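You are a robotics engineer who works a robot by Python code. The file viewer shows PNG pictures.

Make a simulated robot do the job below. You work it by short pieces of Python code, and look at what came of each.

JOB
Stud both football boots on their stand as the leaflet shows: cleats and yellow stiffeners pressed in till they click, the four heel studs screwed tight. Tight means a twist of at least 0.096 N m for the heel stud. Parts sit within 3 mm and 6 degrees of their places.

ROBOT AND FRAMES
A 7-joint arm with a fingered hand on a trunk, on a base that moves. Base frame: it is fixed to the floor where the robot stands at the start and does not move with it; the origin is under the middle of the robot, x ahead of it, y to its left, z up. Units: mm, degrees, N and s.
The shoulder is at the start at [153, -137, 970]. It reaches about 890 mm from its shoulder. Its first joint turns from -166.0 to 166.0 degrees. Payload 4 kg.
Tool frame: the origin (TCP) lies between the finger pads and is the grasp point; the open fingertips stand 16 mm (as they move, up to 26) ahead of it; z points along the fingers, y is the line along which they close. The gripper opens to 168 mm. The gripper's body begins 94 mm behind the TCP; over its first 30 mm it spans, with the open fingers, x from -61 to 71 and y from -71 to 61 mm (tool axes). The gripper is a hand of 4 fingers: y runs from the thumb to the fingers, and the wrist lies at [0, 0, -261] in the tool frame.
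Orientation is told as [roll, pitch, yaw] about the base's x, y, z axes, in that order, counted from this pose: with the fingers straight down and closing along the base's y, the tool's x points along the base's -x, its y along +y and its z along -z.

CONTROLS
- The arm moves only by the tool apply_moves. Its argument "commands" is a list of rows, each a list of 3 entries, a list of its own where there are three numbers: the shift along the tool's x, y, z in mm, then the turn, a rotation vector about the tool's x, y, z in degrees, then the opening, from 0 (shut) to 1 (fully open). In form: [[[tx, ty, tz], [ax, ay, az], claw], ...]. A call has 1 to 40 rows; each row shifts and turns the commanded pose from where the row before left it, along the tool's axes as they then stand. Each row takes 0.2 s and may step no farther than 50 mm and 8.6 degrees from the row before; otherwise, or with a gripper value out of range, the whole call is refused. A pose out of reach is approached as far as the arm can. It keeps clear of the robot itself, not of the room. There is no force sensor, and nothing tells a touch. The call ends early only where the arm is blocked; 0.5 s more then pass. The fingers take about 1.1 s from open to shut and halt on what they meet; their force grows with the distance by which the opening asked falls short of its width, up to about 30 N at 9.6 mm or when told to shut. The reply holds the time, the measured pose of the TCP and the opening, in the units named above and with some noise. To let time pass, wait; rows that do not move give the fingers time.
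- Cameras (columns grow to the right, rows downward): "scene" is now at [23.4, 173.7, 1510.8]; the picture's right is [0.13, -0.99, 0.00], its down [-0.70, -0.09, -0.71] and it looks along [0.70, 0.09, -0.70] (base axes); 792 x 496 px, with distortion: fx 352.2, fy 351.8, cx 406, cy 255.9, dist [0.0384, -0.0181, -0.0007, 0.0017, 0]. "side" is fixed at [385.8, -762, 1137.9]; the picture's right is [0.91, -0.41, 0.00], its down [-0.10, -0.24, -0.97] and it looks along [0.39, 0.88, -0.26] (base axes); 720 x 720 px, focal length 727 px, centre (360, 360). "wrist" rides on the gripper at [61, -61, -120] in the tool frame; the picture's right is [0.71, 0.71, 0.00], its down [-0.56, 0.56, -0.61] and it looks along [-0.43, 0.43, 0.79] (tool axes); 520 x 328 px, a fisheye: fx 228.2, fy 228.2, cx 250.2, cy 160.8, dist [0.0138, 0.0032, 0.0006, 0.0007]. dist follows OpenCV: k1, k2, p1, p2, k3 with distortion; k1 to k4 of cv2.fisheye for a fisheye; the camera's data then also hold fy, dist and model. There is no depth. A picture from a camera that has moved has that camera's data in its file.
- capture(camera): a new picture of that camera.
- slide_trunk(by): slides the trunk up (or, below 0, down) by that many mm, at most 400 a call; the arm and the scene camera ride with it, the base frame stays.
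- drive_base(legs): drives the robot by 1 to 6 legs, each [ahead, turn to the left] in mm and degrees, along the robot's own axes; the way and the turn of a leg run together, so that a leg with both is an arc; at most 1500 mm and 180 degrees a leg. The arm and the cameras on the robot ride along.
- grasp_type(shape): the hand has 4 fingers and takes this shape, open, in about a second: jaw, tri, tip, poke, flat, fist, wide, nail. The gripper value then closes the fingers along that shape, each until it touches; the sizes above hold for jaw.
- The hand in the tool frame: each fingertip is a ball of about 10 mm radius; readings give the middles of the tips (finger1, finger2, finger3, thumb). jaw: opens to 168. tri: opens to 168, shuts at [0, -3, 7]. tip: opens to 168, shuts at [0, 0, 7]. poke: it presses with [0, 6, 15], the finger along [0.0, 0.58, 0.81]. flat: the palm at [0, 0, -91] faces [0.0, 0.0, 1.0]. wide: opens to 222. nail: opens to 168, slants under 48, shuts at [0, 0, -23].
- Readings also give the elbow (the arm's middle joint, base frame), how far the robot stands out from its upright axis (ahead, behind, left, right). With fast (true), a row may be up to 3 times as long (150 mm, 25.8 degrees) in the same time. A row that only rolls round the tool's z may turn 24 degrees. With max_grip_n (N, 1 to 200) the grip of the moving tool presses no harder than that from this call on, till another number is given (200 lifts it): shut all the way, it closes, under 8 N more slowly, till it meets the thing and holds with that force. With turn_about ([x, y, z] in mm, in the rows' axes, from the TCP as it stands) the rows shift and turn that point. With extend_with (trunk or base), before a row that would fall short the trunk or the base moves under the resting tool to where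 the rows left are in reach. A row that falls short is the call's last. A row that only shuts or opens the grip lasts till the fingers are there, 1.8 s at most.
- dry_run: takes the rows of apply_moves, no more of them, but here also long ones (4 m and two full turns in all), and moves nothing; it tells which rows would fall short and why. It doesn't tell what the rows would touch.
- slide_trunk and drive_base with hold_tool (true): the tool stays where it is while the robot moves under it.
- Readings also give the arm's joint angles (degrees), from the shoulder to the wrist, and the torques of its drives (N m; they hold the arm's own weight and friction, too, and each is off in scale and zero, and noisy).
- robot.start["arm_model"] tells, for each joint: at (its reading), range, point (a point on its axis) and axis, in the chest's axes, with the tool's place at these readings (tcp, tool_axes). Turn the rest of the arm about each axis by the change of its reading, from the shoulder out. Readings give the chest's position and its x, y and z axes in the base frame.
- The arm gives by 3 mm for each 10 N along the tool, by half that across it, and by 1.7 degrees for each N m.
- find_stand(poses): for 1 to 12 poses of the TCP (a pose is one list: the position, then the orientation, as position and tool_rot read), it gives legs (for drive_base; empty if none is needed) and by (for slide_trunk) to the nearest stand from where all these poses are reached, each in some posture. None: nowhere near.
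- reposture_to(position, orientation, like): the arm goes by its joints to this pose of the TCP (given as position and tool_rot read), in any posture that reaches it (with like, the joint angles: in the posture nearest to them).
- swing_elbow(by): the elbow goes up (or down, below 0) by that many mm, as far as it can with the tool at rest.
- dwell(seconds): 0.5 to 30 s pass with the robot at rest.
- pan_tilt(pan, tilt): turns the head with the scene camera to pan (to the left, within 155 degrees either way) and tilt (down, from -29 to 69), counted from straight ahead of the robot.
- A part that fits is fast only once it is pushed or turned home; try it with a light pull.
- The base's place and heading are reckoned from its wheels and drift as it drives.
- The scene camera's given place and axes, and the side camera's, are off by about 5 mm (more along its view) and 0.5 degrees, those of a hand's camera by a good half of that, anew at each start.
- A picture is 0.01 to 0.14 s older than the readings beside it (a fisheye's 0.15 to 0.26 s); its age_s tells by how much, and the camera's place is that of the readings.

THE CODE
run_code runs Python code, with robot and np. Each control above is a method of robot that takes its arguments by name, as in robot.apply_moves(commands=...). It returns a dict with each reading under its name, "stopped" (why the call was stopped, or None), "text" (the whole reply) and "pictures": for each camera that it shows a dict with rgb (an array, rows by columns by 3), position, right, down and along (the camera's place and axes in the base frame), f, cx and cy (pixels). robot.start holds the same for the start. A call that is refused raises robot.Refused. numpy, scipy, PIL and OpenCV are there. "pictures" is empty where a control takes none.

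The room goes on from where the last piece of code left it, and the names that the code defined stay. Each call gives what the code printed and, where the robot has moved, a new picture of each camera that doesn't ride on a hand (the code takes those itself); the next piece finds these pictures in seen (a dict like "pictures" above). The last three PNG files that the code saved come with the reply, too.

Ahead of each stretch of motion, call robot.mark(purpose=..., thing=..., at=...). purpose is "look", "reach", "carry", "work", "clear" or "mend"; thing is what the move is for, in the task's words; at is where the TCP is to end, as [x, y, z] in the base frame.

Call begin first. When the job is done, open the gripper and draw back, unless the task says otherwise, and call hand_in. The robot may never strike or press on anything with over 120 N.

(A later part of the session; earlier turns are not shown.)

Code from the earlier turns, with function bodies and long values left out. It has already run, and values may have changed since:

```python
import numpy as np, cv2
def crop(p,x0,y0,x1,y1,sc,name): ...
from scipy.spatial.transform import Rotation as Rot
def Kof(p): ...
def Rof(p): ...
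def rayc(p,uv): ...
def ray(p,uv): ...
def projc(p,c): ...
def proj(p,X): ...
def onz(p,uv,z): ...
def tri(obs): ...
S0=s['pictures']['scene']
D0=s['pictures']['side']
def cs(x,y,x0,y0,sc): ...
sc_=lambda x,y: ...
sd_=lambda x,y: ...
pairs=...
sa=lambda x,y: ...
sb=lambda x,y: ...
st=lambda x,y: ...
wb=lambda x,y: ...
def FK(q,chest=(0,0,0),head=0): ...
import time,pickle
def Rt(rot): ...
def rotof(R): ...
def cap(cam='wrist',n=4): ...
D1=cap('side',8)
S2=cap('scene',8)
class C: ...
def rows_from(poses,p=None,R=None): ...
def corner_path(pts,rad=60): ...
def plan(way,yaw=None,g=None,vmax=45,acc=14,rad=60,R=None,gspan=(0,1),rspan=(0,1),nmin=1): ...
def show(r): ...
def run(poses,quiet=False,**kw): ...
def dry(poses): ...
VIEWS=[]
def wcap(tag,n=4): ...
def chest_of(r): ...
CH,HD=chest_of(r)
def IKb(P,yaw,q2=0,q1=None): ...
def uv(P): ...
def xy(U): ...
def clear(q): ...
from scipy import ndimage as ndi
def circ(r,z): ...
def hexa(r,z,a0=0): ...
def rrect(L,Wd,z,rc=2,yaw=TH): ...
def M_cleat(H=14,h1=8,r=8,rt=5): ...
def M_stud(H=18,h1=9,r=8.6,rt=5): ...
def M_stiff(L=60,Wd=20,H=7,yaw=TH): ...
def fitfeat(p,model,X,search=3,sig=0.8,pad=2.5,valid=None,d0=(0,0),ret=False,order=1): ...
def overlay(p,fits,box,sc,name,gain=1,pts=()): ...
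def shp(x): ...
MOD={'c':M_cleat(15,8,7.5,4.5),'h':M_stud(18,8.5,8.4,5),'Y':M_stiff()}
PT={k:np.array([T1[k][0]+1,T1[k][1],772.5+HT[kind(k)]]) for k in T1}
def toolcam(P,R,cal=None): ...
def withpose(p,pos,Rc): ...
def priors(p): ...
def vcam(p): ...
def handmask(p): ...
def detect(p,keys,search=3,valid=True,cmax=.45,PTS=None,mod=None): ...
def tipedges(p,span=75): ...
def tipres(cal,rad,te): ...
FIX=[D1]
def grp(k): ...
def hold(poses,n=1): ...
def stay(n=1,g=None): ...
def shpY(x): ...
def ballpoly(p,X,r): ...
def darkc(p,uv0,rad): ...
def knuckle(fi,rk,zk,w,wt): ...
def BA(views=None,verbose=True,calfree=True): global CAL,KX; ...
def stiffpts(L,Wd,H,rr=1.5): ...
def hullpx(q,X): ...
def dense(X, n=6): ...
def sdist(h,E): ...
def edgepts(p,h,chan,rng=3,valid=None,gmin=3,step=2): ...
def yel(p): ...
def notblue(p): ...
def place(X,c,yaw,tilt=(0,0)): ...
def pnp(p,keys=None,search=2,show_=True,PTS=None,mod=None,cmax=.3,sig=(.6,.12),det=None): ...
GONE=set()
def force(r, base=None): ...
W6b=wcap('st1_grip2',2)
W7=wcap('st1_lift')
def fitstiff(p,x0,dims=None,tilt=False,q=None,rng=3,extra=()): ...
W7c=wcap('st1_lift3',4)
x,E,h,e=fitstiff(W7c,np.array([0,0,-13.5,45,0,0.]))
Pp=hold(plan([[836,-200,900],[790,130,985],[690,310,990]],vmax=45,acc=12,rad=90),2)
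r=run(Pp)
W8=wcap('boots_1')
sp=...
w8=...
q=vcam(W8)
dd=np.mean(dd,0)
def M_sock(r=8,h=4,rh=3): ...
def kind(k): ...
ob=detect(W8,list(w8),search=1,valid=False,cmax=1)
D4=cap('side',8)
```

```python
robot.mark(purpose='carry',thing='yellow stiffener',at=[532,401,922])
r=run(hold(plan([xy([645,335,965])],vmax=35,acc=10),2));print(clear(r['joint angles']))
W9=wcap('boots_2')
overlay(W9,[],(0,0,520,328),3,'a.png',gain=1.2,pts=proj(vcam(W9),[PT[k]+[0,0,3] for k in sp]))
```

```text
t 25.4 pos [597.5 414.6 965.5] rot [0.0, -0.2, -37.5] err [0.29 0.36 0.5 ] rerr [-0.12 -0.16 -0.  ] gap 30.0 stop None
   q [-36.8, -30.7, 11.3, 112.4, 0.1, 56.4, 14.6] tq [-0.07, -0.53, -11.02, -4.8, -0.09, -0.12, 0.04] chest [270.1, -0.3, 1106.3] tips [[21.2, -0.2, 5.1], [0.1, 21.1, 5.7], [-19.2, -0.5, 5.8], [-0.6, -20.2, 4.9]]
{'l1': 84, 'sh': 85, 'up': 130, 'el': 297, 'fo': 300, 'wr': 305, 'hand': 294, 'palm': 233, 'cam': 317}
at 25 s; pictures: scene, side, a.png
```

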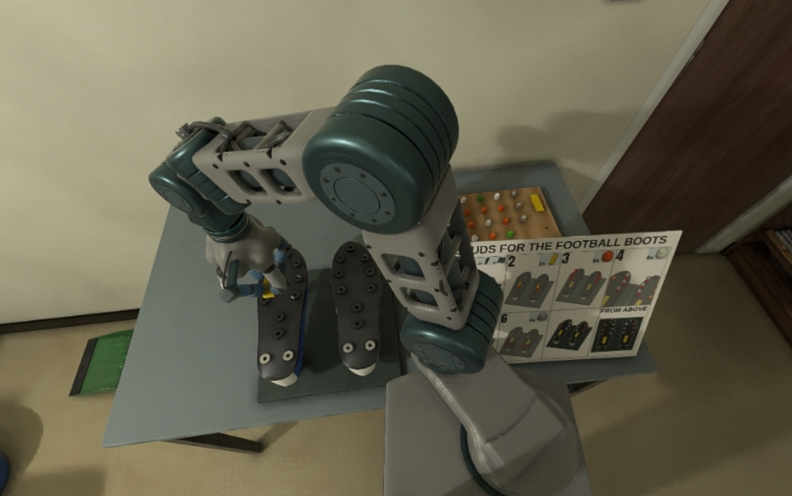

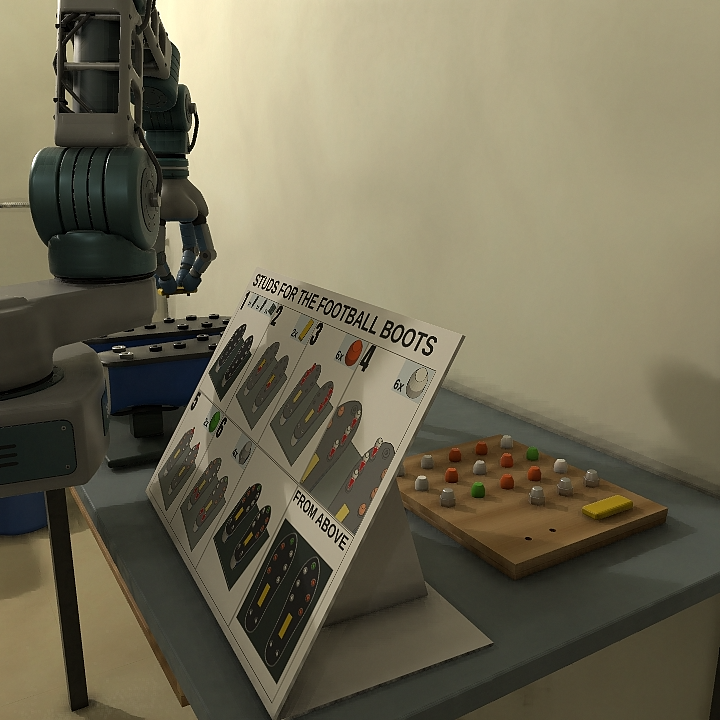

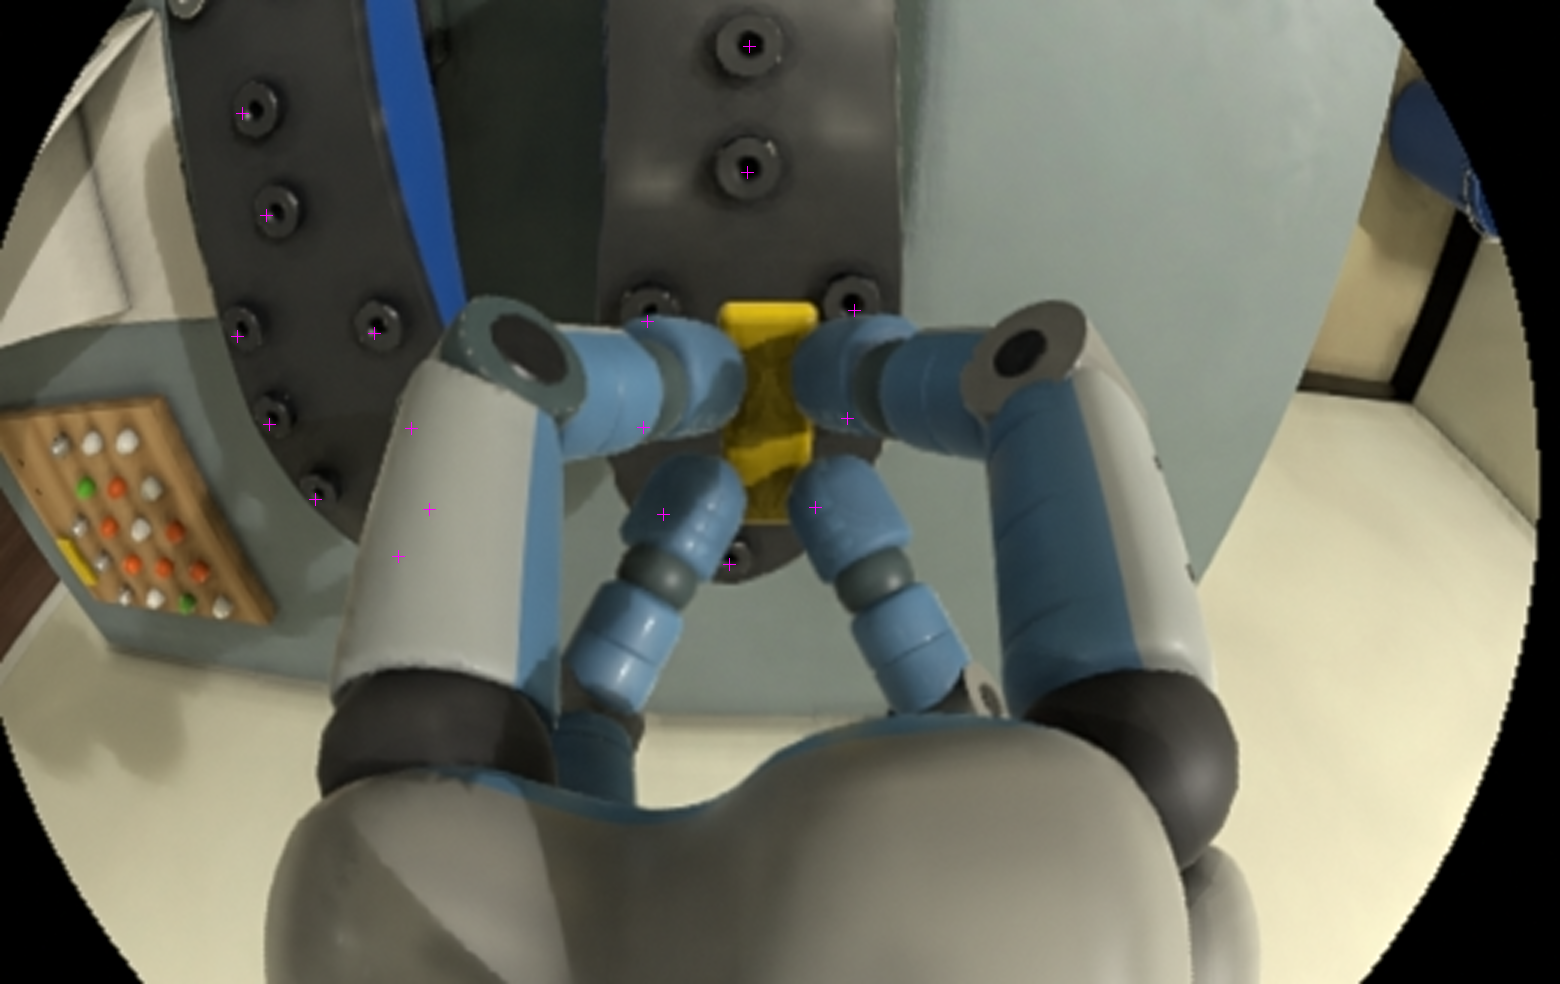

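```python
def handmask(p,extra=0):
    q=withpose(p,*toolcam(np.zeros(3),np.eye(3)));m=np.zeros(p['rgb'].shape[:2],np.uint8)
    for t in p['tips']:
        rr=np.hypot(t[0],t[1]);d=np.array([t[0],t[1],0])/rr
        a=np.array([44.6,-94.3]);b=np.array([rr,t[2]]);L=np.linalg.norm(b-a);l1,l2=55,58.5;x=(L*L+l1*l1-l2*l2)/(2*L);h=np.sqrt(max(l1*l1-x*x,0));e=(b-a)/L;kn=a+e*x+np.array([e[1],-e[0]])*h
        for A,B,rad in((a,kn,14),(kn,kn,16),(kn,b,12),(b+(kn-b)*.25,b+(kn-b)*.03,13.5)):
            for f in np.linspace(0,1,14):
                c=A+(B-A)*f;X=d*c[0]+[0,0,c[1]];u=ballpoly(q,X,rad+extra);cv2.fillConvexPoly(m,u.round().astype(np.int32),1)
    cv2.fillPoly(m,[np.array([(85,328),(85,265),(150,252),(215,266),(245,260),(265,241),(320,235),(365,243),(420,280),(420,328)],np.int32)],1)
    yy,xx=np.mgrid[:328,:520];m[np.hypot(xx-256,yy-163)>248]=1
    if p.get('holding')=='Y': m[98:177,238:274]=1
    return m==0
MOD['S']=M_sock(8.7,5,3);MOD['Sh']=M_sock(9.5,4,3)
def modS(k): return MOD['Sh'] if k[1]=='h' else MOD['S']
def detS(p,keys=None,search=2,cmax=.3,fmin=.55):
    q=vcam(p) if p.get('model')=='fisheye' else p.get('cam',p);v=handmask(p) if p.get('model')=='fisheye' else None;out={}
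    for k in keys or [k for k in sp if k not in FILLED]:
        c=proj(q,PT[k])[0]
        if not(8<c[0]<q['rgb'].shape[1]-8 and 7<c[1]<q['rgb'].shape[0]-8): continue
        if v is not None and not v[int(c[1]),int(c[0])]: continue
        q2=dict(q);ring=proj(q,circ(6,0)+PT[k]);g=q['rgbf'];vals=np.array([ndi.map_coordinates(g[...,j],[ring[:,1],ring[:,0]],order=1,mode='nearest') for j in range(3)])
        q2['rgbf']=np.minimum(g,np.percentile(vals,65,axis=1)*1.2+3)
        f=fitfeat(q2,modS(k),PT[k],search=search,valid=v,sig=.85 if v is not None else .6,pad=2)
        if f and f['c']<cmax and f['frac']>fmin: f['s']=.3 if f['frac']>.9 else .5;out[k]=f
    return out
FILLED=set()
for k in sp: PT[k][2]=899
W8['holding']=W9['holding']='Y'
for v in (W8,W9):
    v['obs']=detS(v,search=4);print({k:(f['d'].round(1).tolist(),round(float(f['c']),2)) for k,f in v['obs'].items()})
    v['obs'].update(detect(v,[k for k in PT if k[0] in 'wog'],search=2,cmax=.2))
    for k,f in v['obs'].items():
        if k[0] in 'wog': f['s']=.5
hm=handmask(W9);q=dict(W9);q['rgbf']=W9['rgbf']*np.where(hm,1,.6)[...,None];overlay(q,W9['obs'].values(),(0,0,380,230),4,'a.png',gain=1.8)
t=time.time();BA();print(time.time()-t)
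for k in sp: print(k,PT[k],uv(PT[k]))
```

```text
{'Lo1': ([-1.4, 0.1], 0.06), 'Lo2': ([-1.4, -0.2], 0.03), 'Lo3': ([-1.0, -0.8], 0.05), 'Li1': ([-0.7, 0.0], 0.07), 'Li2': ([-0.4, -0.0], 0.06), 'Li3': ([-0.3, -0.6], 0.07), 'Ri1': ([0.2, -0.2], 0.17), 'Ri2': ([0.2, 0.0], 0.1), 'Ri3': ([0.4, -0.5], 0.11), 'Ro1': ([0.8, -0.3], 0.11), 'Ro2': ([0.3, -0.9], 0.18), 'Ro3': ([0.8, -0.9], 0.13)}
{'Ls1': ([0.4, -0.7], 0.09), 'Ls2': ([0.6, -1.1], 0.13), 'Rs1': ([4.0, -1.3], 0.16), 'Rs2': ([3.0, -1.4], 0.2), 'Lo1': ([-0.3, -1.8], 0.18), 'Li1': ([4.5, 2.0], 0.26), 'Ri1': ([1.1, -2.2], 0.19), 'Ro1': ([1.5, -2.4], 0.17), 'Ro2': ([1.1, -2.1], 0.18), 'Ro3': ([0.9, -1.9], 0.12)}
first 16 rms 0.29 d [-0.12  0.09 -0.38 -0.05  0.09  0.02] est-cmd [ 0.02  0.02 -0.89] [0.08 0.18 0.  ]
st1_high 16 rms 0.27 d [-0.04 -0.09  0.17  0.03  0.09 -0.03] est-cmd [0.25 0.67 0.38] [-0.14  0.19  0.02]
st1_mid 13 rms 0.34 d [ 0.34  0.82  0.43  0.16 -0.04  0.04] est-cmd [ 0.05  0.48 -0.03] [ 0.23 -0.15  0.15]
st1_low 7 rms 0.33 d [ 0.35 -0.72 -0.03 -0.03 -0.03 -0.08] est-cmd [ 0.35 -0.87  0.04] [-0.14  0.09 -0.14]
st1_grip2 6 rms 0.08 d [-0.07 -0.1  -0.04 -0.02  0.02 -0.04] est-cmd [-0.29  0.37  0.53] [-0.08 -0.01 -0.  ]
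st1_lift3 5 rms 0.10 d [-0.42 -0.07 -0.33 -0.07  0.05  0.06] est-cmd [-0.63  0.13 -0.68] [-0.12  0.01  0.08]
boots_1 25 rms 0.80 d [-0.13  0.01  0.25  0.   -0.    0.  ] est-cmd [-0.57 -0.21  0.17] [-0.03 -0.02  0.02]
boots_2 22 rms 0.77 d [ 0.06  0.06 -0.05 -0.06 -0.07  0.04] est-cmd [-0.09  0.12 -0.02] [-0.12 -0.14  0.02]
None 19 rms 0.20 d [ 3.99 -1.05 -2.86  0.31 -0.09 -0.25]
knuckles [ 76.51 -49.51  65.   -43.28  10.62  11.68] [[-0.0, -0.3], [0.1, 0.2], [-0.2, 0.5], [-0.2, 0.5], [-0.2, 0.1], [-1.3, -0.8], [0.5, 0.3], [-0.3, -0.2], [0.4, -0.3], [0.9, 0.8]]
CAL [-0.73 -3.04 -0.   -0.11 -0.15 -0.1 ] sd [0.26 0.33 0.05 0.1  0.07 0.08] z [775.89 895.6 ] [0.49 0.89]
5.1636433601379395
Lh1 [468.71 414.83 899.  ] [517.62 351.91 899.  ]
Lh2 [473.91 373.81 899.  ] [517.57 310.56 899.  ]
Rh1 [487.42 264.48 899.  ] [517.08 200.4  899.  ]
Rh2 [491.91 222.53 899.  ] [516.19 158.23 899.  ]
Ls1 [515.67 400.3  895.6 ] [562.35 331.53 895.6 ]
Ls2 [549.77 404.53 895.6 ] [596.71 331.4  895.6 ]
Rs1 [534.2  250.93 895.6 ] [561.75 181.02 895.6 ]
Rs2 [568.14 254.82 895.6 ] [595.91 180.57 895.6 ]
Lo1 [586.34 440.82 895.61] [637.6  362.75 895.61]
Lo2 [624.22 446.66 895.6 ] [675.91 363.72 895.6 ]
Lo3 [662.36 443.55 895.6 ] [713.35 355.79 895.6 ]
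Li1 [598.18 381.7  895.59] [641.83 302.59 895.59]
Li2 [636.33 382.11 895.6 ] [679.72 298.16 895.6 ]
Li3 [672.78 390.73 895.6 ] [716.97 302.07 895.6 ]
Lt [694.27 416.08 899.  ] [741.51 324.49 899.  ]
Ri1 [608.56 289.43 895.61] [640.4  209.75 895.61]
Ri2 [646.36 297.94 895.6 ] [678.97 213.39 895.6 ]
Ri3 [683.88 298.81 895.6 ] [716.3  209.49 895.6 ]
Ro1 [612.09 228.91 895.59] [636.21 149.28 895.59]
Ro2 [649.95 232.44 895.61] [674.21 147.97 895.61]
Ro3 [686.03 245.05 895.61] [711.61 155.89 895.61]
Rt [711.96 278.97 899.  ] [741.64 186.25 899.  ]
at 25 s; pictures: a.png
```

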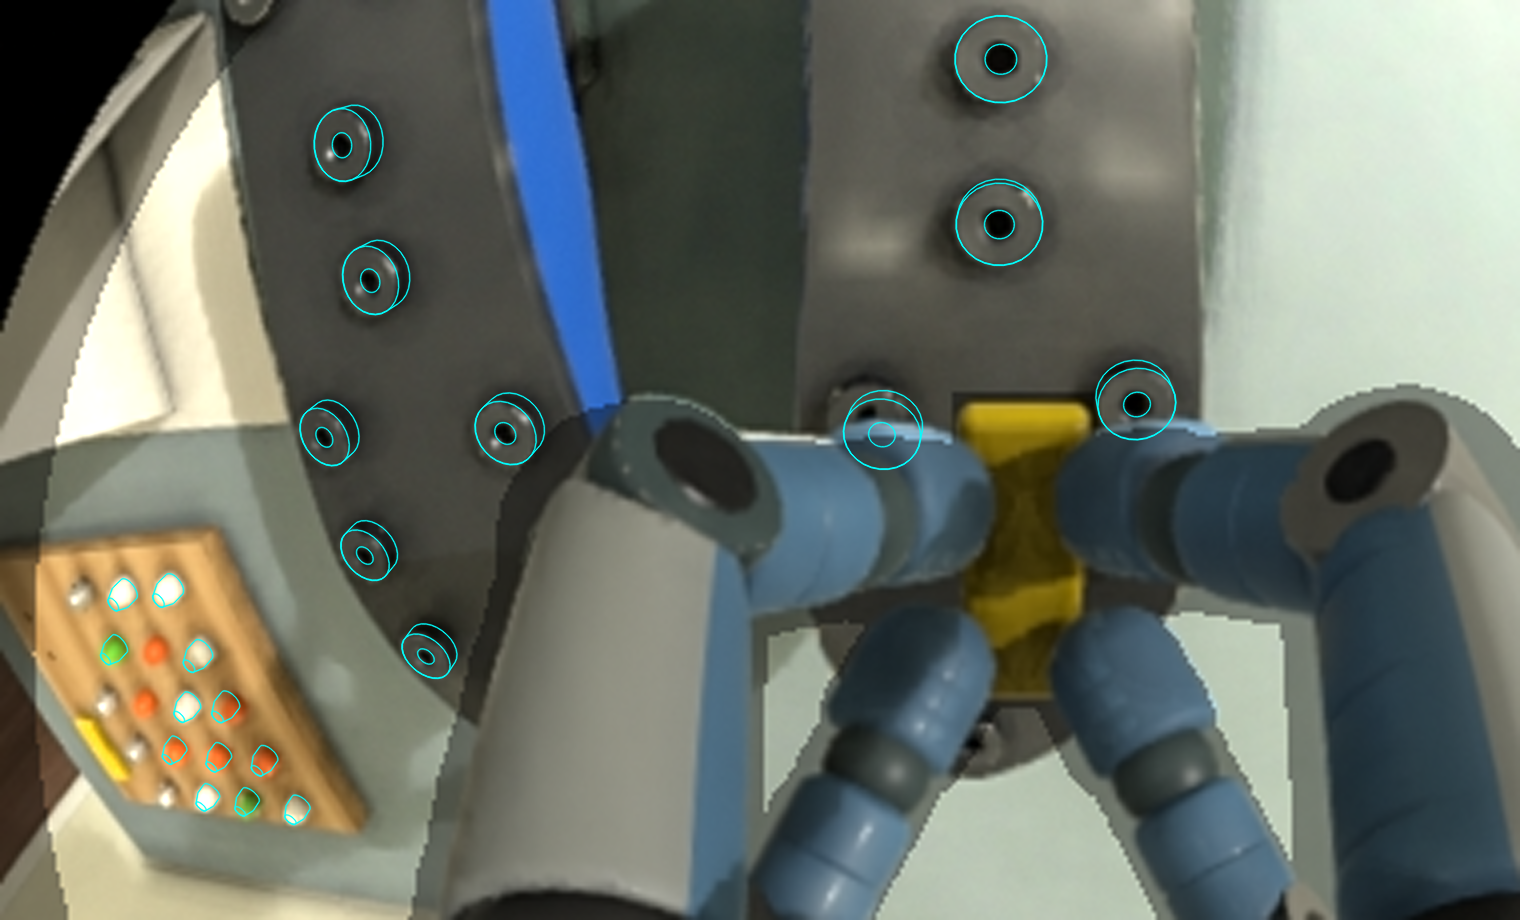

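```python
W9['obs'].pop('Li1')
D0f=withpose(D0,D1['cam']['position'],Rof(D1['cam']));D0f['rgbf']=D0['rgb'].astype(np.float32);D0f.pop('cam',None)
fs={}
for k in ['Lh1','Lh2','Rh1','Rh2','Ls1','Ls2','Rs1','Rs2','Lo1','Lo2','Lo3','Li1','Li2','Ri1']:
    a=pairs[k][1] if k in pairs else (880,170)
    d0=np.array(sd_(*a))-proj(D0f,PT[k])[0]
    f=fitfeat(D0f,modS(k)[:2],PT[k],search=1,sig=.55,pad=1.5,d0=d0,order=0);fs[k]=f;f['s']=.5
    print(k,f['d'].round(1),round(f['c'],2),end='; ')
overlay(D0f,fs.values(),(80,305,240,370),10,'a.png',gain=1.5)
S2['tag']='scene';S2['sig']=(6,.5)
s2={'Lh1':(264.5,358.5),'Lh2':(288,356),'Rh1':(347.5,348.5),'Rh2':(370,346),'Ls1':(278.5,334),'Ls2':(280.5,317),'Rs1':(358,324.5),'Rs2':(357,308),'Lt':(286.5,255),'Rt':(350,247)}
dS=np.mean([np.array(v)-proj(S2,PT[k])[0] for k,v in s2.items()],0);print(dS)
ob={}
for k in sp:
    f=fitfeat(S2,modS(k),PT[k],search=2,sig=.7,pad=1.5,d0=dS,order=0);f['s']=.4;ob[k]=f
print({k:(f['d'].round(1).tolist(),round(float(f['c']),2)) for k,f in ob.items()})
overlay(S2,ob.values(),(245,230,395,390),7,'b.png',gain=2)
```

```text
Lh1 [-0.2 -0.3] 0.38; Lh2 [-0.1 -0.2] 0.41; Rh1 [-0.7 -0.4] 0.46; Rh2 [-0.3 -0.5] 0.55; Ls1 [ 0.2 -2.1] 0.24; Ls2 [ 0.1 -2.1] 0.27; Rs1 [-0.  -1.9] 0.32; Rs2 [-0.2 -2. ] 0.3; Lo1 [-0.2 -1.8] 0.37; Lo2 [-0.3 -1.8] 0.26; Lo3 [-0.6 -1.7] 0.34; Li1 [-0.7 -2.1] 0.37; Li2 [-0.7 -2. ] 0.39; Ri1 [-0.4 -2.4] 0.52; [-2.15  1.07]
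{'Lh1': ([-3.1, 0.7], 0.1), 'Lh2': ([-3.0, 0.7], 0.03), 'Rh1': ([-3.1, 0.8], 0.06), 'Rh2': ([-3.5, 0.7], 0.04), 'Ls1': ([-3.2, -0.4], 0.23), 'Ls2': ([-3.2, -0.3], 0.17), 'Rs1': ([-2.5, -0.3], 0.37), 'Rs2': ([-2.6, -0.3], 0.2), 'Lo1': ([-3.2, -0.3], 0.16), 'Lo2': ([-3.1, -0.2], 0.16), 'Lo3': ([-2.8, -0.1], 0.27), 'Li1': ([-3.0, 0.3], 0.39), 'Li2': ([-2.9, -0.3], 0.13), 'Li3': ([-2.9, -0.3], 0.16), 'Lt': ([-2.7, 0.2], 0.19), 'Ri1': ([-2.6, -0.5], 0.19), 'Ri2': ([-2.7, -0.3], 0.16), 'Ri3': ([-2.5, -0.3], 0.23), 'Ro1': ([-2.5, -0.3], 0.34), 'Ro2': ([-2.4, -0.5], 0.09), 'Ro3': ([-2.5, -0.3], 0.18), 'Rt': ([-2.2, 0.6], 0.19)}
at 25 s; pictures: a.png, b.png
```

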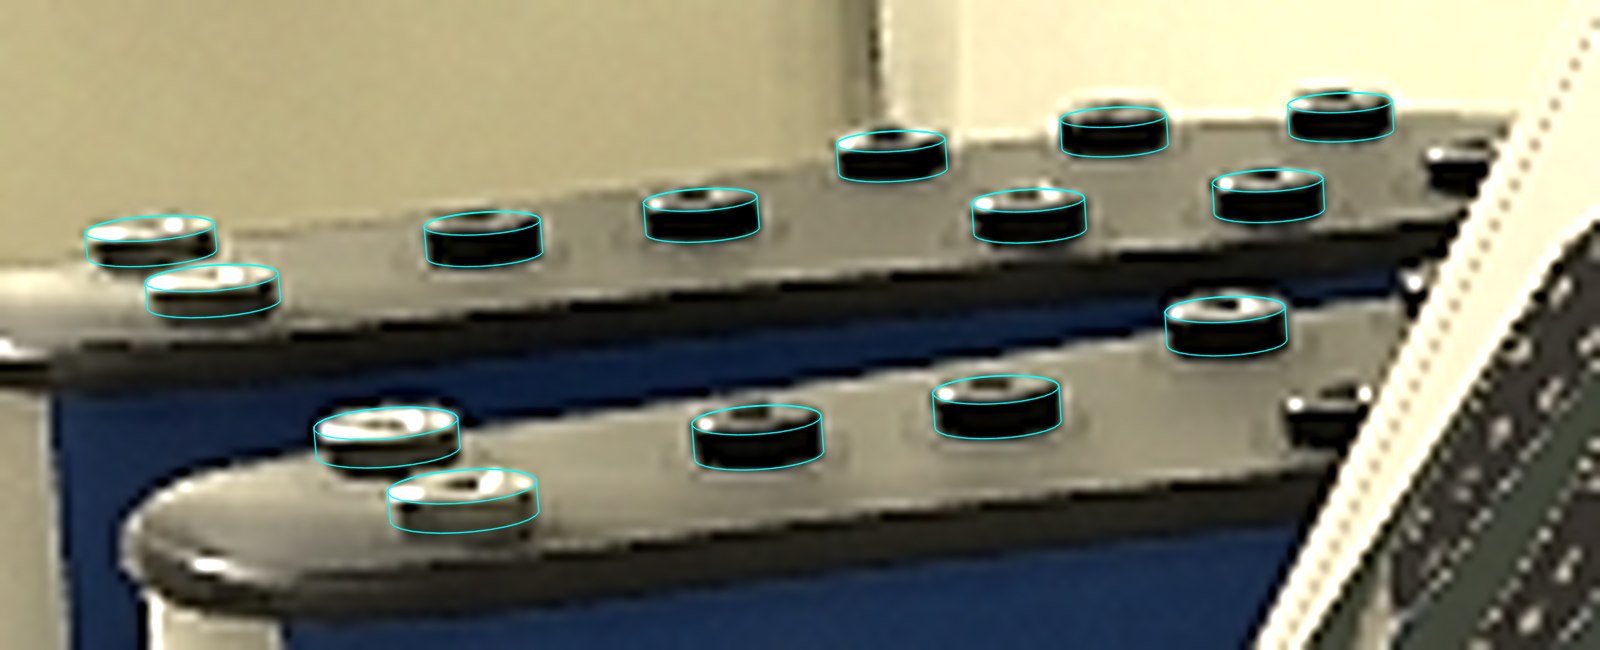

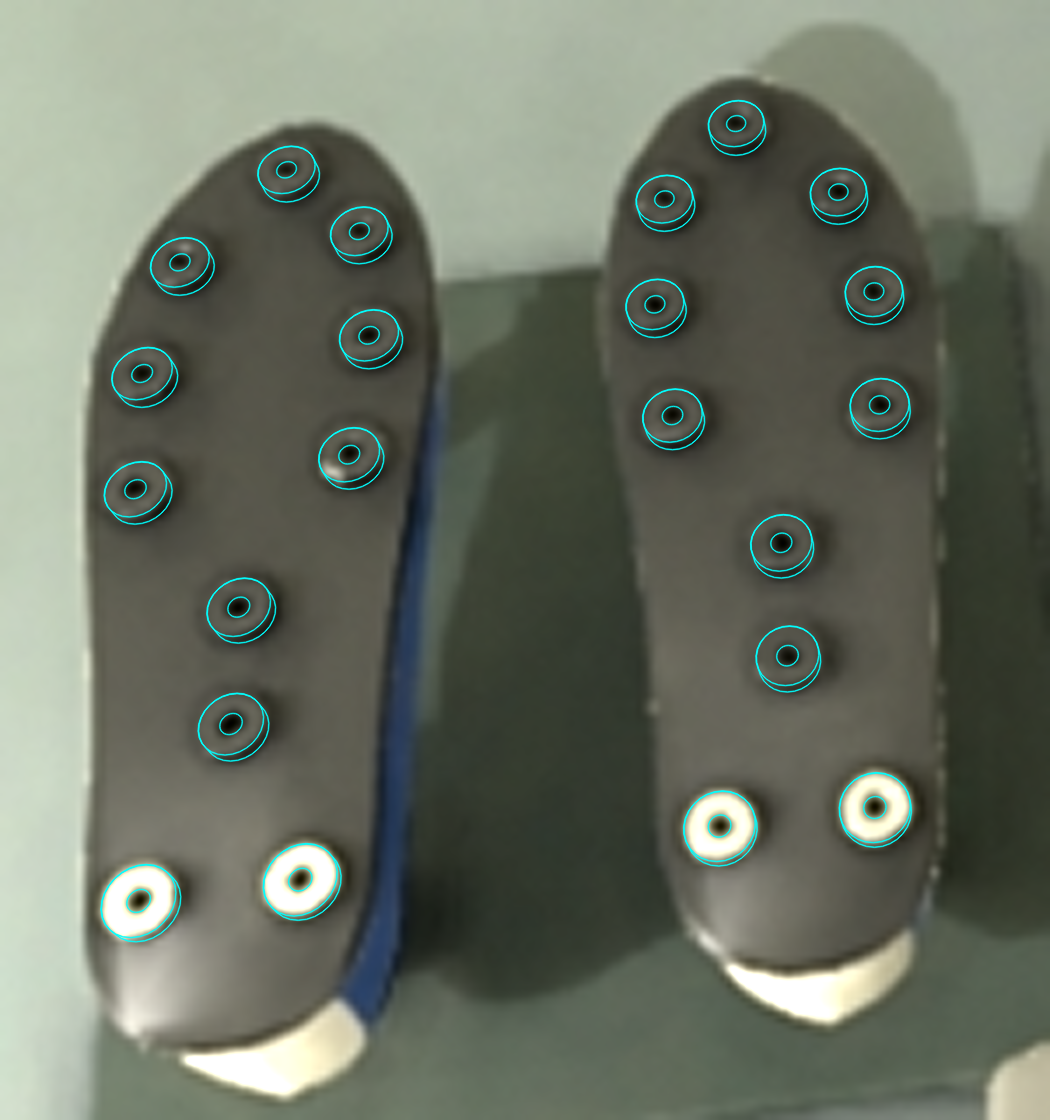

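```python
for k,f in fs.items(): f['uv']=f['uv']+[0,-.4]
D1['obs'].update(fs);S2['obs']=ob
o2=detect(S2,[k for k in PT if k[0] in 'wog' and k[2]!='e' and k[2]!='d'],search=4,cmax=.3)
print({k:(f['d'].round(1).tolist(),round(float(f['c']),2)) for k,f in o2.items()})
for f in o2.values(): f['s']=.4
S2['obs'].update(o2)
if len(FIX)==1: FIX.append(S2)
BA()
for v in (W8,W9): print({k:(proj(vcam(v),PT[k])[0]-f['uv']).round(1).tolist() for k,f in v['obs'].items()})
for k in sp: print(k,PT[k],uv(PT[k]))
```

```text
{'w_a1': ([-1.6, -1.0], 0.03), 'g_a2': ([-2.2, -0.5], 0.09), 'w_a3': ([-1.6, -1.0], 0.02), 'o_b1': ([-0.7, -1.0], 0.11), 'o_b2': ([-1.7, -0.1], 0.11), 'o_b3': ([-1.8, -0.2], 0.09), 'o_c1': ([-1.8, -0.5], 0.08), 'w_c2': ([-1.7, -0.7], 0.03), 'o_c3': ([-2.0, -0.1], 0.12)}
first 16 rms 0.31 d [-0.31  0.38 -0.54 -0.04  0.04  0.03] est-cmd [-0.17  0.31 -1.06] [0.09 0.13 0.01]
st1_high 16 rms 0.27 d [-0.02 -0.08  0.15  0.02  0.09 -0.01] est-cmd [0.27 0.68 0.35] [-0.15  0.19  0.04]
st1_mid 13 rms 0.33 d [ 0.38  0.78  0.39  0.14 -0.05  0.05] est-cmd [ 0.08  0.43 -0.07] [ 0.21 -0.16  0.16]
st1_low 7 rms 0.32 d [ 0.46 -0.87  0.03 -0.07 -0.05 -0.06] est-cmd [ 0.47 -1.03  0.1 ] [-0.19  0.06 -0.12]
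st1_grip2 6 rms 0.09 d [-0.03 -0.24 -0.11 -0.03 -0.   -0.04] est-cmd [-0.24  0.23  0.47] [-0.09 -0.03 -0.01]
st1_lift3 5 rms 0.09 d [-0.34 -0.15 -0.39 -0.09  0.04  0.05] est-cmd [-0.56  0.04 -0.74] [-0.13  0.    0.07]
boots_1 25 rms 0.80 d [-0.59  0.3   0.21  0.02  0.03  0.04] est-cmd [-1.03  0.08  0.13] [-0.02  0.02  0.05]
boots_2 21 rms 0.45 d [ 0.4  -0.12  0.3  -0.01 -0.01 -0.01] est-cmd [ 0.26 -0.06  0.32] [-0.07 -0.08 -0.02]
None 33 rms 0.21 d [ 4.98 -0.06 -1.74  0.13 -0.14 -0.19]
scene 31 rms 0.20 d [ 3.24  0.94 -3.37 -0.35  0.15 -0.18]
knuckles [ 76.34 -49.37  64.86 -43.21  10.49  11.44] [[-0.0, -0.3], [0.2, 0.1], [0.1, 0.8], [0.1, 0.1], [-0.3, 0.1], [-1.1, -0.9], [0.5, 0.2], [-0.4, -0.1], [0.5, -0.3], [0.9, 0.8]]
CAL [-0.92 -2.75 -0.    0.01 -0.15 -0.13] sd [0.25 0.3  0.05 0.09 0.07 0.07] z [775.55 897.13] [0.44 0.54]
{'Lo1': [0.0, -0.1], 'Lo2': [0.0, 0.0], 'Lo3': [-0.0, -0.1], 'Li1': [0.1, -0.1], 'Li2': [0.0, -0.0], 'Li3': [0.0, -0.0], 'Ri1': [-0.0, 0.0], 'Ri2': [0.0, -0.0], 'Ri3': [-0.1, -0.0], 'Ro1': [0.0, -0.1], 'Ro2': [0.1, 0.1], 'Ro3': [-0.1, -0.0], 'w_a1': [-0.3, -0.0], 'g_a2': [2.2, 0.5], 'w_a3': [-0.3, 0.3], 'o_b1': [-0.4, 0.1], 'o_b2': [-2.3, 2.8], 'o_b3': [0.9, -1.6], 'o_c1': [1.0, 0.4], 'w_c2': [-0.2, 0.1], 'w_d1': [-0.5, -0.1], 'o_d2': [-0.2, -2.4], 'g_d3': [1.6, 0.5], 'w_e2': [-0.1, -0.3], 'w_e1': [-0.4, -0.2]}
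{'Ls1': [0.0, 0.1], 'Ls2': [0.0, 0.0], 'Rs1': [-0.0, 0.0], 'Rs2': [-0.0, 0.0], 'Lo1': [0.0, 0.3], 'Ri1': [0.2, 0.1], 'Ro1': [-0.1, 0.2], 'Ro2': [-0.2, -0.1], 'Ro3': [0.1, -0.1], 'w_a1': [-0.4, -0.0], 'g_a2': [0.3, 0.5], 'w_a3': [-0.4, 0.1], 'o_b1': [0.2, 0.3], 'o_b2': [0.1, 0.0], 'o_b3': [0.3, 0.7], 'o_c1': [1.6, 0.5], 'w_c2': [-0.3, -0.4], 'w_d1': [0.6, -1.3], 'g_d3': [-0.4, 0.1], 'w_e2': [-0.2, -1.1], 'w_e1': [-0.2, -0.5]}
Lh1 [468.65 415.07 897.28] [517.59 352.15 897.28]
Lh2 [473.87 374.31 897.24] [517.59 311.07 897.24]
Rh1 [486.91 266.13 897.36] [516.78 202.11 897.36]
Rh2 [491.88 225.21 897.31] [516.51 160.89 897.31]
Ls1 [516.02 400.03 897.13] [562.67 331.22 897.13]
Ls2 [549.88 404.23 897.13] [596.79 331.08 897.13]
Rs1 [534.41 251.39 897.1 ] [562.02 181.44 897.1 ]
Rs2 [568.13 255.33 897.11] [595.97 181.07 897.11]
Lo1 [585.91 439.89 897.12] [637.05 361.87 897.12]
Lo2 [623.39 445.48 897.12] [674.94 362.66 897.12]
Lo3 [661.11 442.24 897.12] [711.94 354.65 897.12]
Li1 [597.14 380.68 897.13] [640.67 301.72 897.13]
Li2 [635.45 381.49 897.13] [678.77 297.66 897.13]
Li3 [671.58 390.03 897.13] [715.7  301.54 897.13]
Lt [693.68 415.81 897.13] [740.89 324.3  897.13]
Ri1 [608.13 289.55 897.16] [639.99 209.93 897.16]
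Ri2 [645.55 297.98 897.13] [678.18 213.54 897.13]
Ri3 [682.72 298.82 897.12] [715.16 209.65 897.12]
Ro1 [611.69 229.46 897.1 ] [635.89 149.87 897.1 ]
Ro2 [649.3  233.01 897.12] [673.64 148.62 897.12]
Ro3 [685.01 245.55 897.13] [710.66 156.51 897.13]
Rt [710.24 278.71 897.13] [739.9  186.21 897.13]
at 25 s; pictures: none, as the robot has not moved
```

```python
for v in (W8,W9):
    for k in list(v['obs']):
        if k[0] in 'og': v['obs'].pop(k)
BA(verbose=False)
def Rz(a): return Rot.from_euler('z',a,degrees=True).as_matrix()
# tray holes as a check on the stiffener's middle
h1=onz(vcam(W7c),darkc(W7c,cs(430,130,200,80,8),3.7),775.5)[0]
hs=[onz(D1['cam'],darkc(D4,u,2.5),775.5)[0] for u in (cs(483,886,480,450,10),cs(726,803,480,450,10))]
print('holes',h1,hs,np.linalg.norm(hs[1]-hs[0]))
mid=h1+17*np.array([np.cos(np.radians(7)),np.sin(np.radians(7)),0]);print('mid',mid,'in hand',Rz(37.5)@(mid-W6b['est'][0]))
for v in (W6b,W7c,W8,W9):
    x,E,h,e=fitstiff(v,np.array([0,0,-13.5,45,0,0.]));print(v['tag'],x,len(E),round(e,2))
```

```text
CAL [-0.85 -2.8  -0.   -0.   -0.16 -0.1 ] sd [0.25 0.3  0.05 0.09 0.07 0.07] z [775.29 897.08] [0.45 0.55]
holes [ 817.39 -227.48  775.5 ] [array([ 818.02, -226.31,  775.5 ]), array([ 851.7 , -222.68,  775.5 ])] 33.87177429201971
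mid [ 834.26 -225.41  775.5 ] in hand [  1.    -0.14 -19.94]
st1_grip2 [ -0.32   0.88 -10.75  45.92   0.     0.  ] 86 0.32
st1_lift3 [ -0.2    1.14 -14.01  45.48   0.     0.  ] 54 0.32
boots_1 [ -0.65   0.59 -12.28  44.39   0.     0.  ] 48 0.25
boots_2 [ -0.83   0.71 -12.18  44.71   0.     0.  ] 48 0.28
at 25 s; pictures: none, as the robot has not moved
```

```python
TH=6.95;YC=TH-45;Rg=Rt([0,0,YC])
off=np.array([-0.14,1.27,0])
tgt=(PT['Ls1']+PT['Ls2'])/2-Rz(YC)@off;print(tgt)
robot.mark(purpose='carry',thing='yellow stiffener',at=[float(tgt[0]),float(tgt[1]),919])
r=run(hold(plan([[tgt[0]+4,tgt[1]+1,952],[tgt[0],tgt[1],931]],yaw=YC,vmax=25,acc=6,rad=25),3))
W10=wcap('st1_hover');W10['holding']='Y';W10['obs']=detS(W10,search=2);pnp(W10,det=False)
print({k:(f['d'].round(1).tolist(),round(float(f['c']),2)) for k,f in W10['obs'].items()})
overlay(W10,W10['obs'].values(),(0,0,520,260),3,'a.png',gain=1.3)
D5=cap('side',6);overlay(D5,[],(90,260,270,380),8,'c.png',gain=1.5)
```

```text
[532.27 401.09 897.08]
t 27.5 pos [531.7 400.8 929.8] rot [0.0, -0.1, -37.9] err [-0.57 -0.29 -1.2 ] rerr [-0.06 -0.08  0.15] gap 30.0 stop None
   q [-40.7, -35.6, 7.5, 125.2, 0.2, 47.2, 23.7] tq [-0.12, -0.56, -9.81, -4.54, -0.03, -0.01, 0.04] chest [270.0, -0.3, 1106.3] tips [[21.2, -0.2, 5.1], [0.1, 21.1, 5.7], [-19.2, -0.5, 5.8], [-0.6, -20.2, 4.9]]
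st1_hover n 11 rms 0.20 est [531.52 401.13 931.1 ] est-cmd [-0.75  0.04  0.1 ] [0.04 0.08 0.13]
{'Lh1': ([-0.9, 0.4], 0.16), 'Lh2': ([-0.5, 0.0], 0.16), 'Rh1': ([-0.1, 0.4], 0.16), 'Rh2': ([0.4, 0.1], 0.29), 'Rs1': ([-0.5, -0.1], 0.18), 'Rs2': ([-0.6, 0.1], 0.05), 'Lo3': ([-0.5, 0.1], 0.09), 'Li3': ([-0.4, 0.1], 0.1), 'Lt': ([-0.6, 0.1], 0.06), 'Ro1': ([-0.8, 0.2], 0.09), 'Ro2': ([-0.4, 0.5], 0.05)}
at 28 s; pictures: scene, side, a.png, c.png
```

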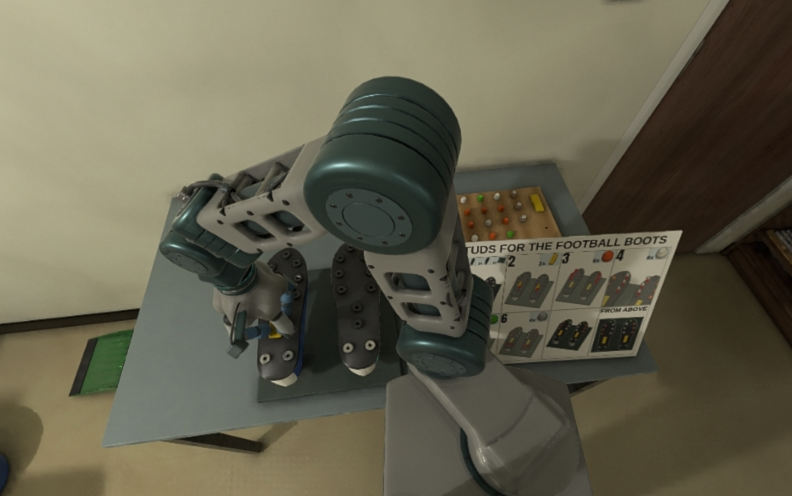

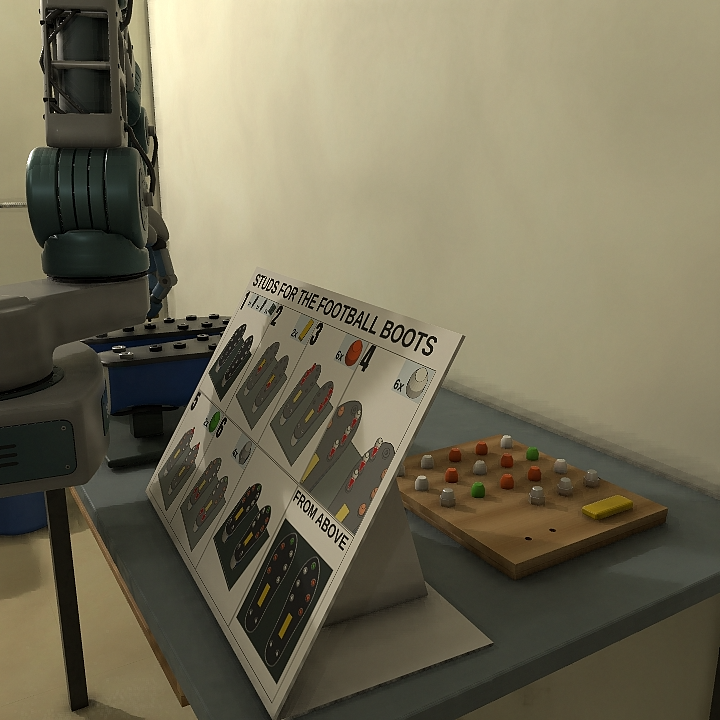

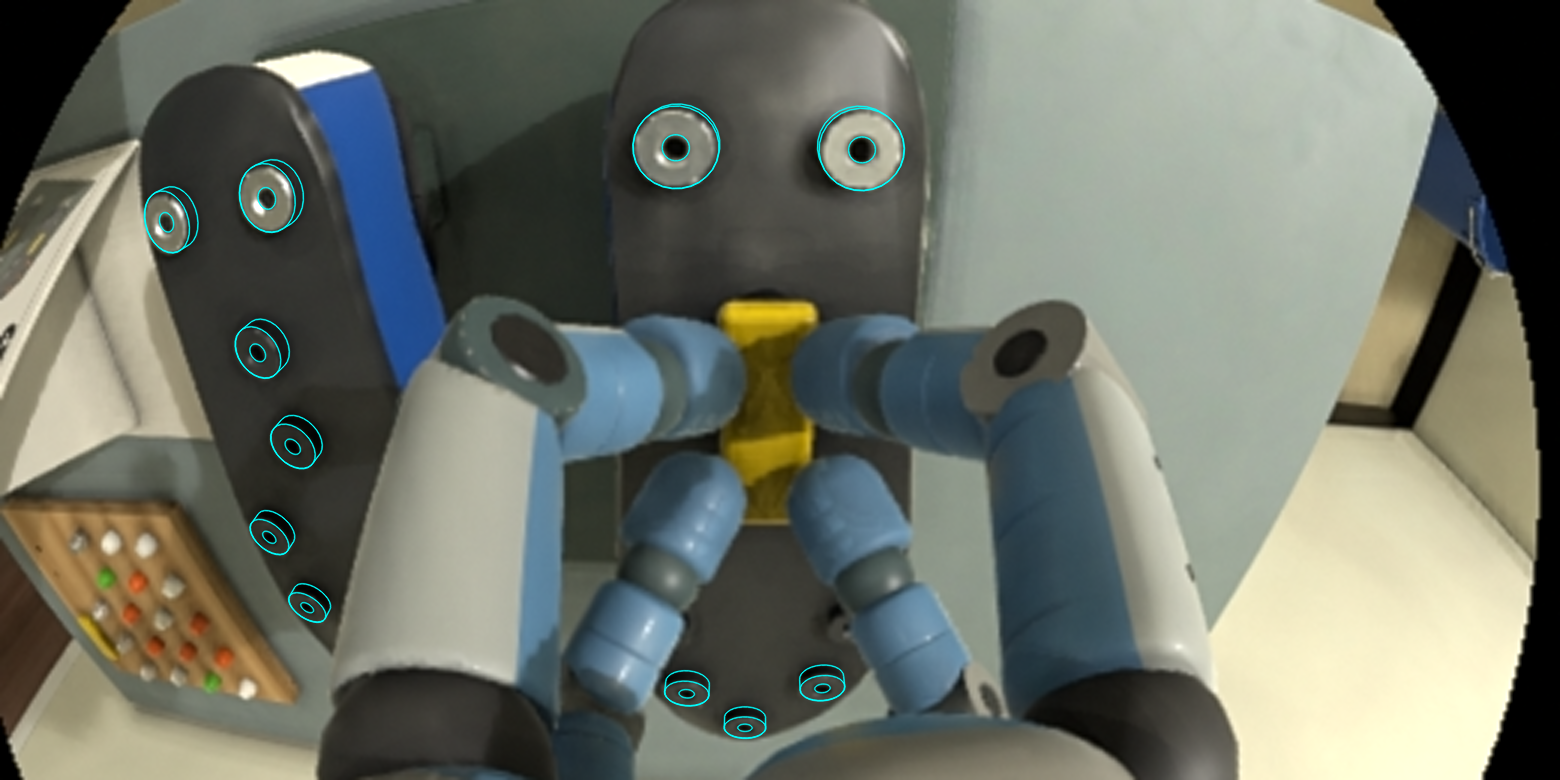

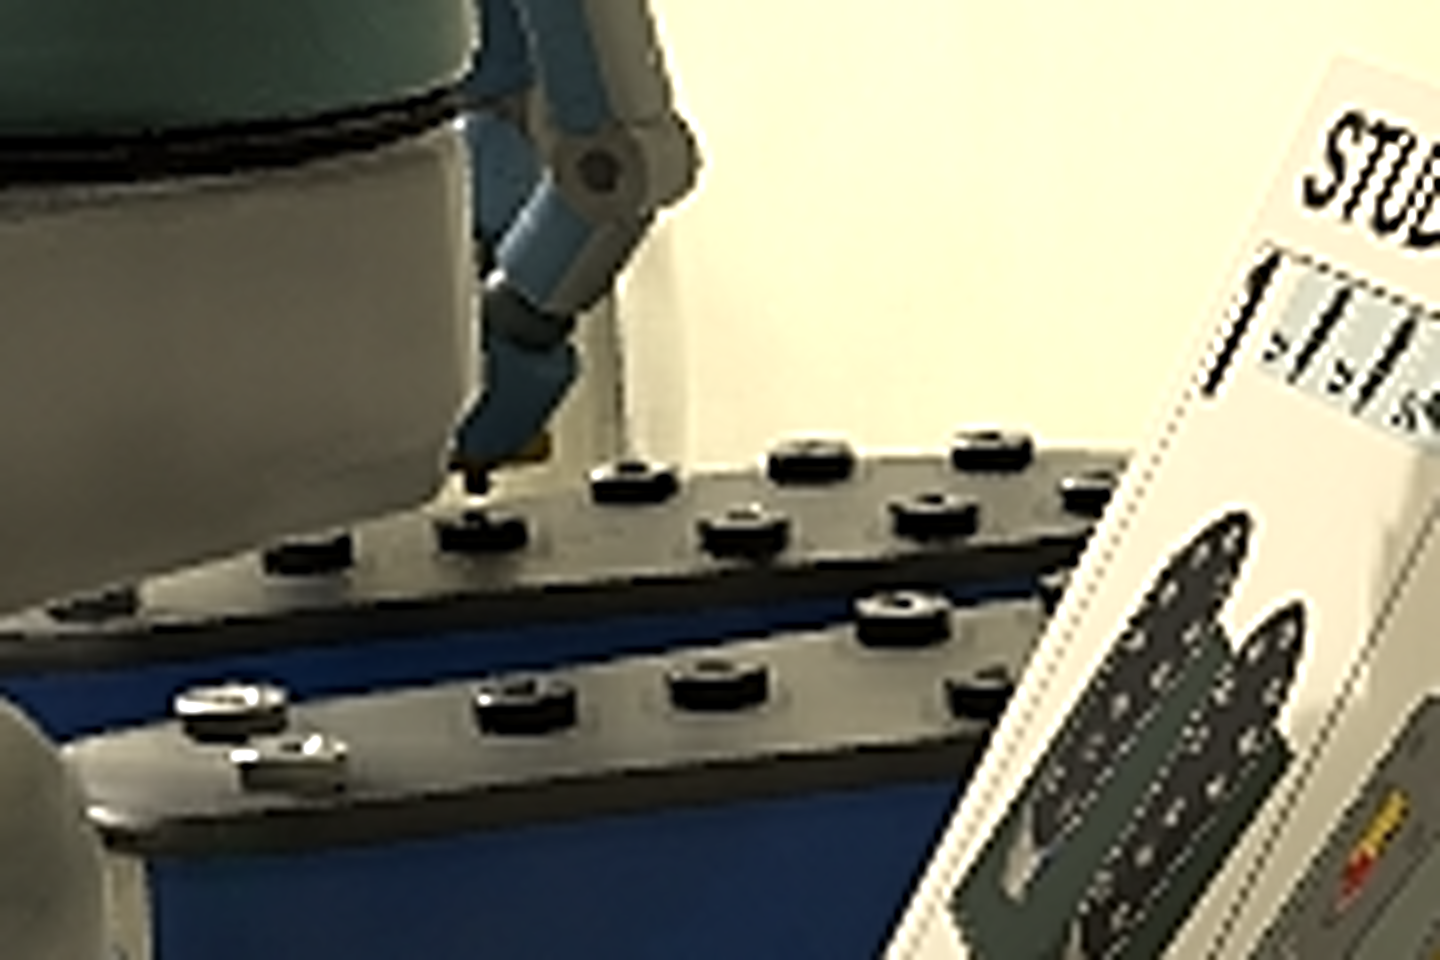

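```python
BA(verbose=False);print(W10['est'][0],W10['est'][0]-W10['cp'])
def Fext(r,ref):
    # force on the TCP (base axes) from the change of the joint torques
    p,R,pts,axs=FK(r['joint angles'],CH,HD);J=np.array([np.cross(a,p+R@[0,0,15]-x) for a,x in zip(axs,pts)])/1000
    dt=np.array(r['joint torques'])-np.array(ref['joint torques']);w=np.array([1/.15,1/.15,1/.15,1/.12,1/.06,1/.06,0])
    return np.linalg.lstsq(-J*w[:,None],dt*w,rcond=None)[0]
ref=C.last
tgt=(PT['Ls1']+PT['Ls2'])/2-Rz(YC)@off
e=tgt[:2]-W10['est'][0][:2];print(e)
p0=C.p+[e[0],e[1],0]
robot.mark(purpose='carry',thing='yellow stiffener',at=[float(p0[0]),float(p0[1]),919])
r=run(hold([(np.r_[p0[:2],z],Rg,0.) for z in (929.5,927.5,925,923)],2));print(Fext(r,ref))
def chk(tag,holding=None,n=3):
    v=wcap(tag,n);v['holding']=holding;v['obs']=detS(v,search=2);pnp(v,det=False);return v
W11=chk('st1_in','Y')
x,E,h,e=fitstiff(W11,np.array([0,0,-13.5,45,0,0.]));print(x)
D5=cap('side',6);overlay(D5,[],(110,295,190,345),14,'c.png',gain=1.5)
```

```text
CAL [-0.91 -2.79 -0.    0.01 -0.14 -0.11] sd [0.24 0.29 0.05 0.08 0.07 0.06] z [775.34 897.11] [0.43 0.47]
[531.69 400.94 930.77] [-0.58 -0.15 -0.23]
[0.57 0.01]
t 28.8 pos [532.6 401.3 923. ] rot [0.0, -0.1, -37.9] err [-0.24  0.2   0.  ] rerr [-0.06 -0.08  0.15] gap 30.0 stop None
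   q [-40.6, -35.5, 8.7, 125.7, 0.2, 45.7, 23.6] tq [-0.33, -0.53, -10.23, -4.56, 0.11, -0.17, 0.03] chest [270.0, -0.3, 1106.3] tips [[21.2, -0.2, 5.1], [0.1, 21.1, 5.7], [-19.2, -0.5, 5.8], [-0.6, -20.2, 4.9]]
[-0.33 -0.34 -0.25]
st1_in n 10 rms 0.19 est [532.03 401.03 922.54] est-cmd [-0.82 -0.07 -0.46] [-0.05  0.01  0.05]
[ -0.75   0.91 -12.55  44.92   0.     0.  ]
at 29 s; pictures: scene, side, c.png
```

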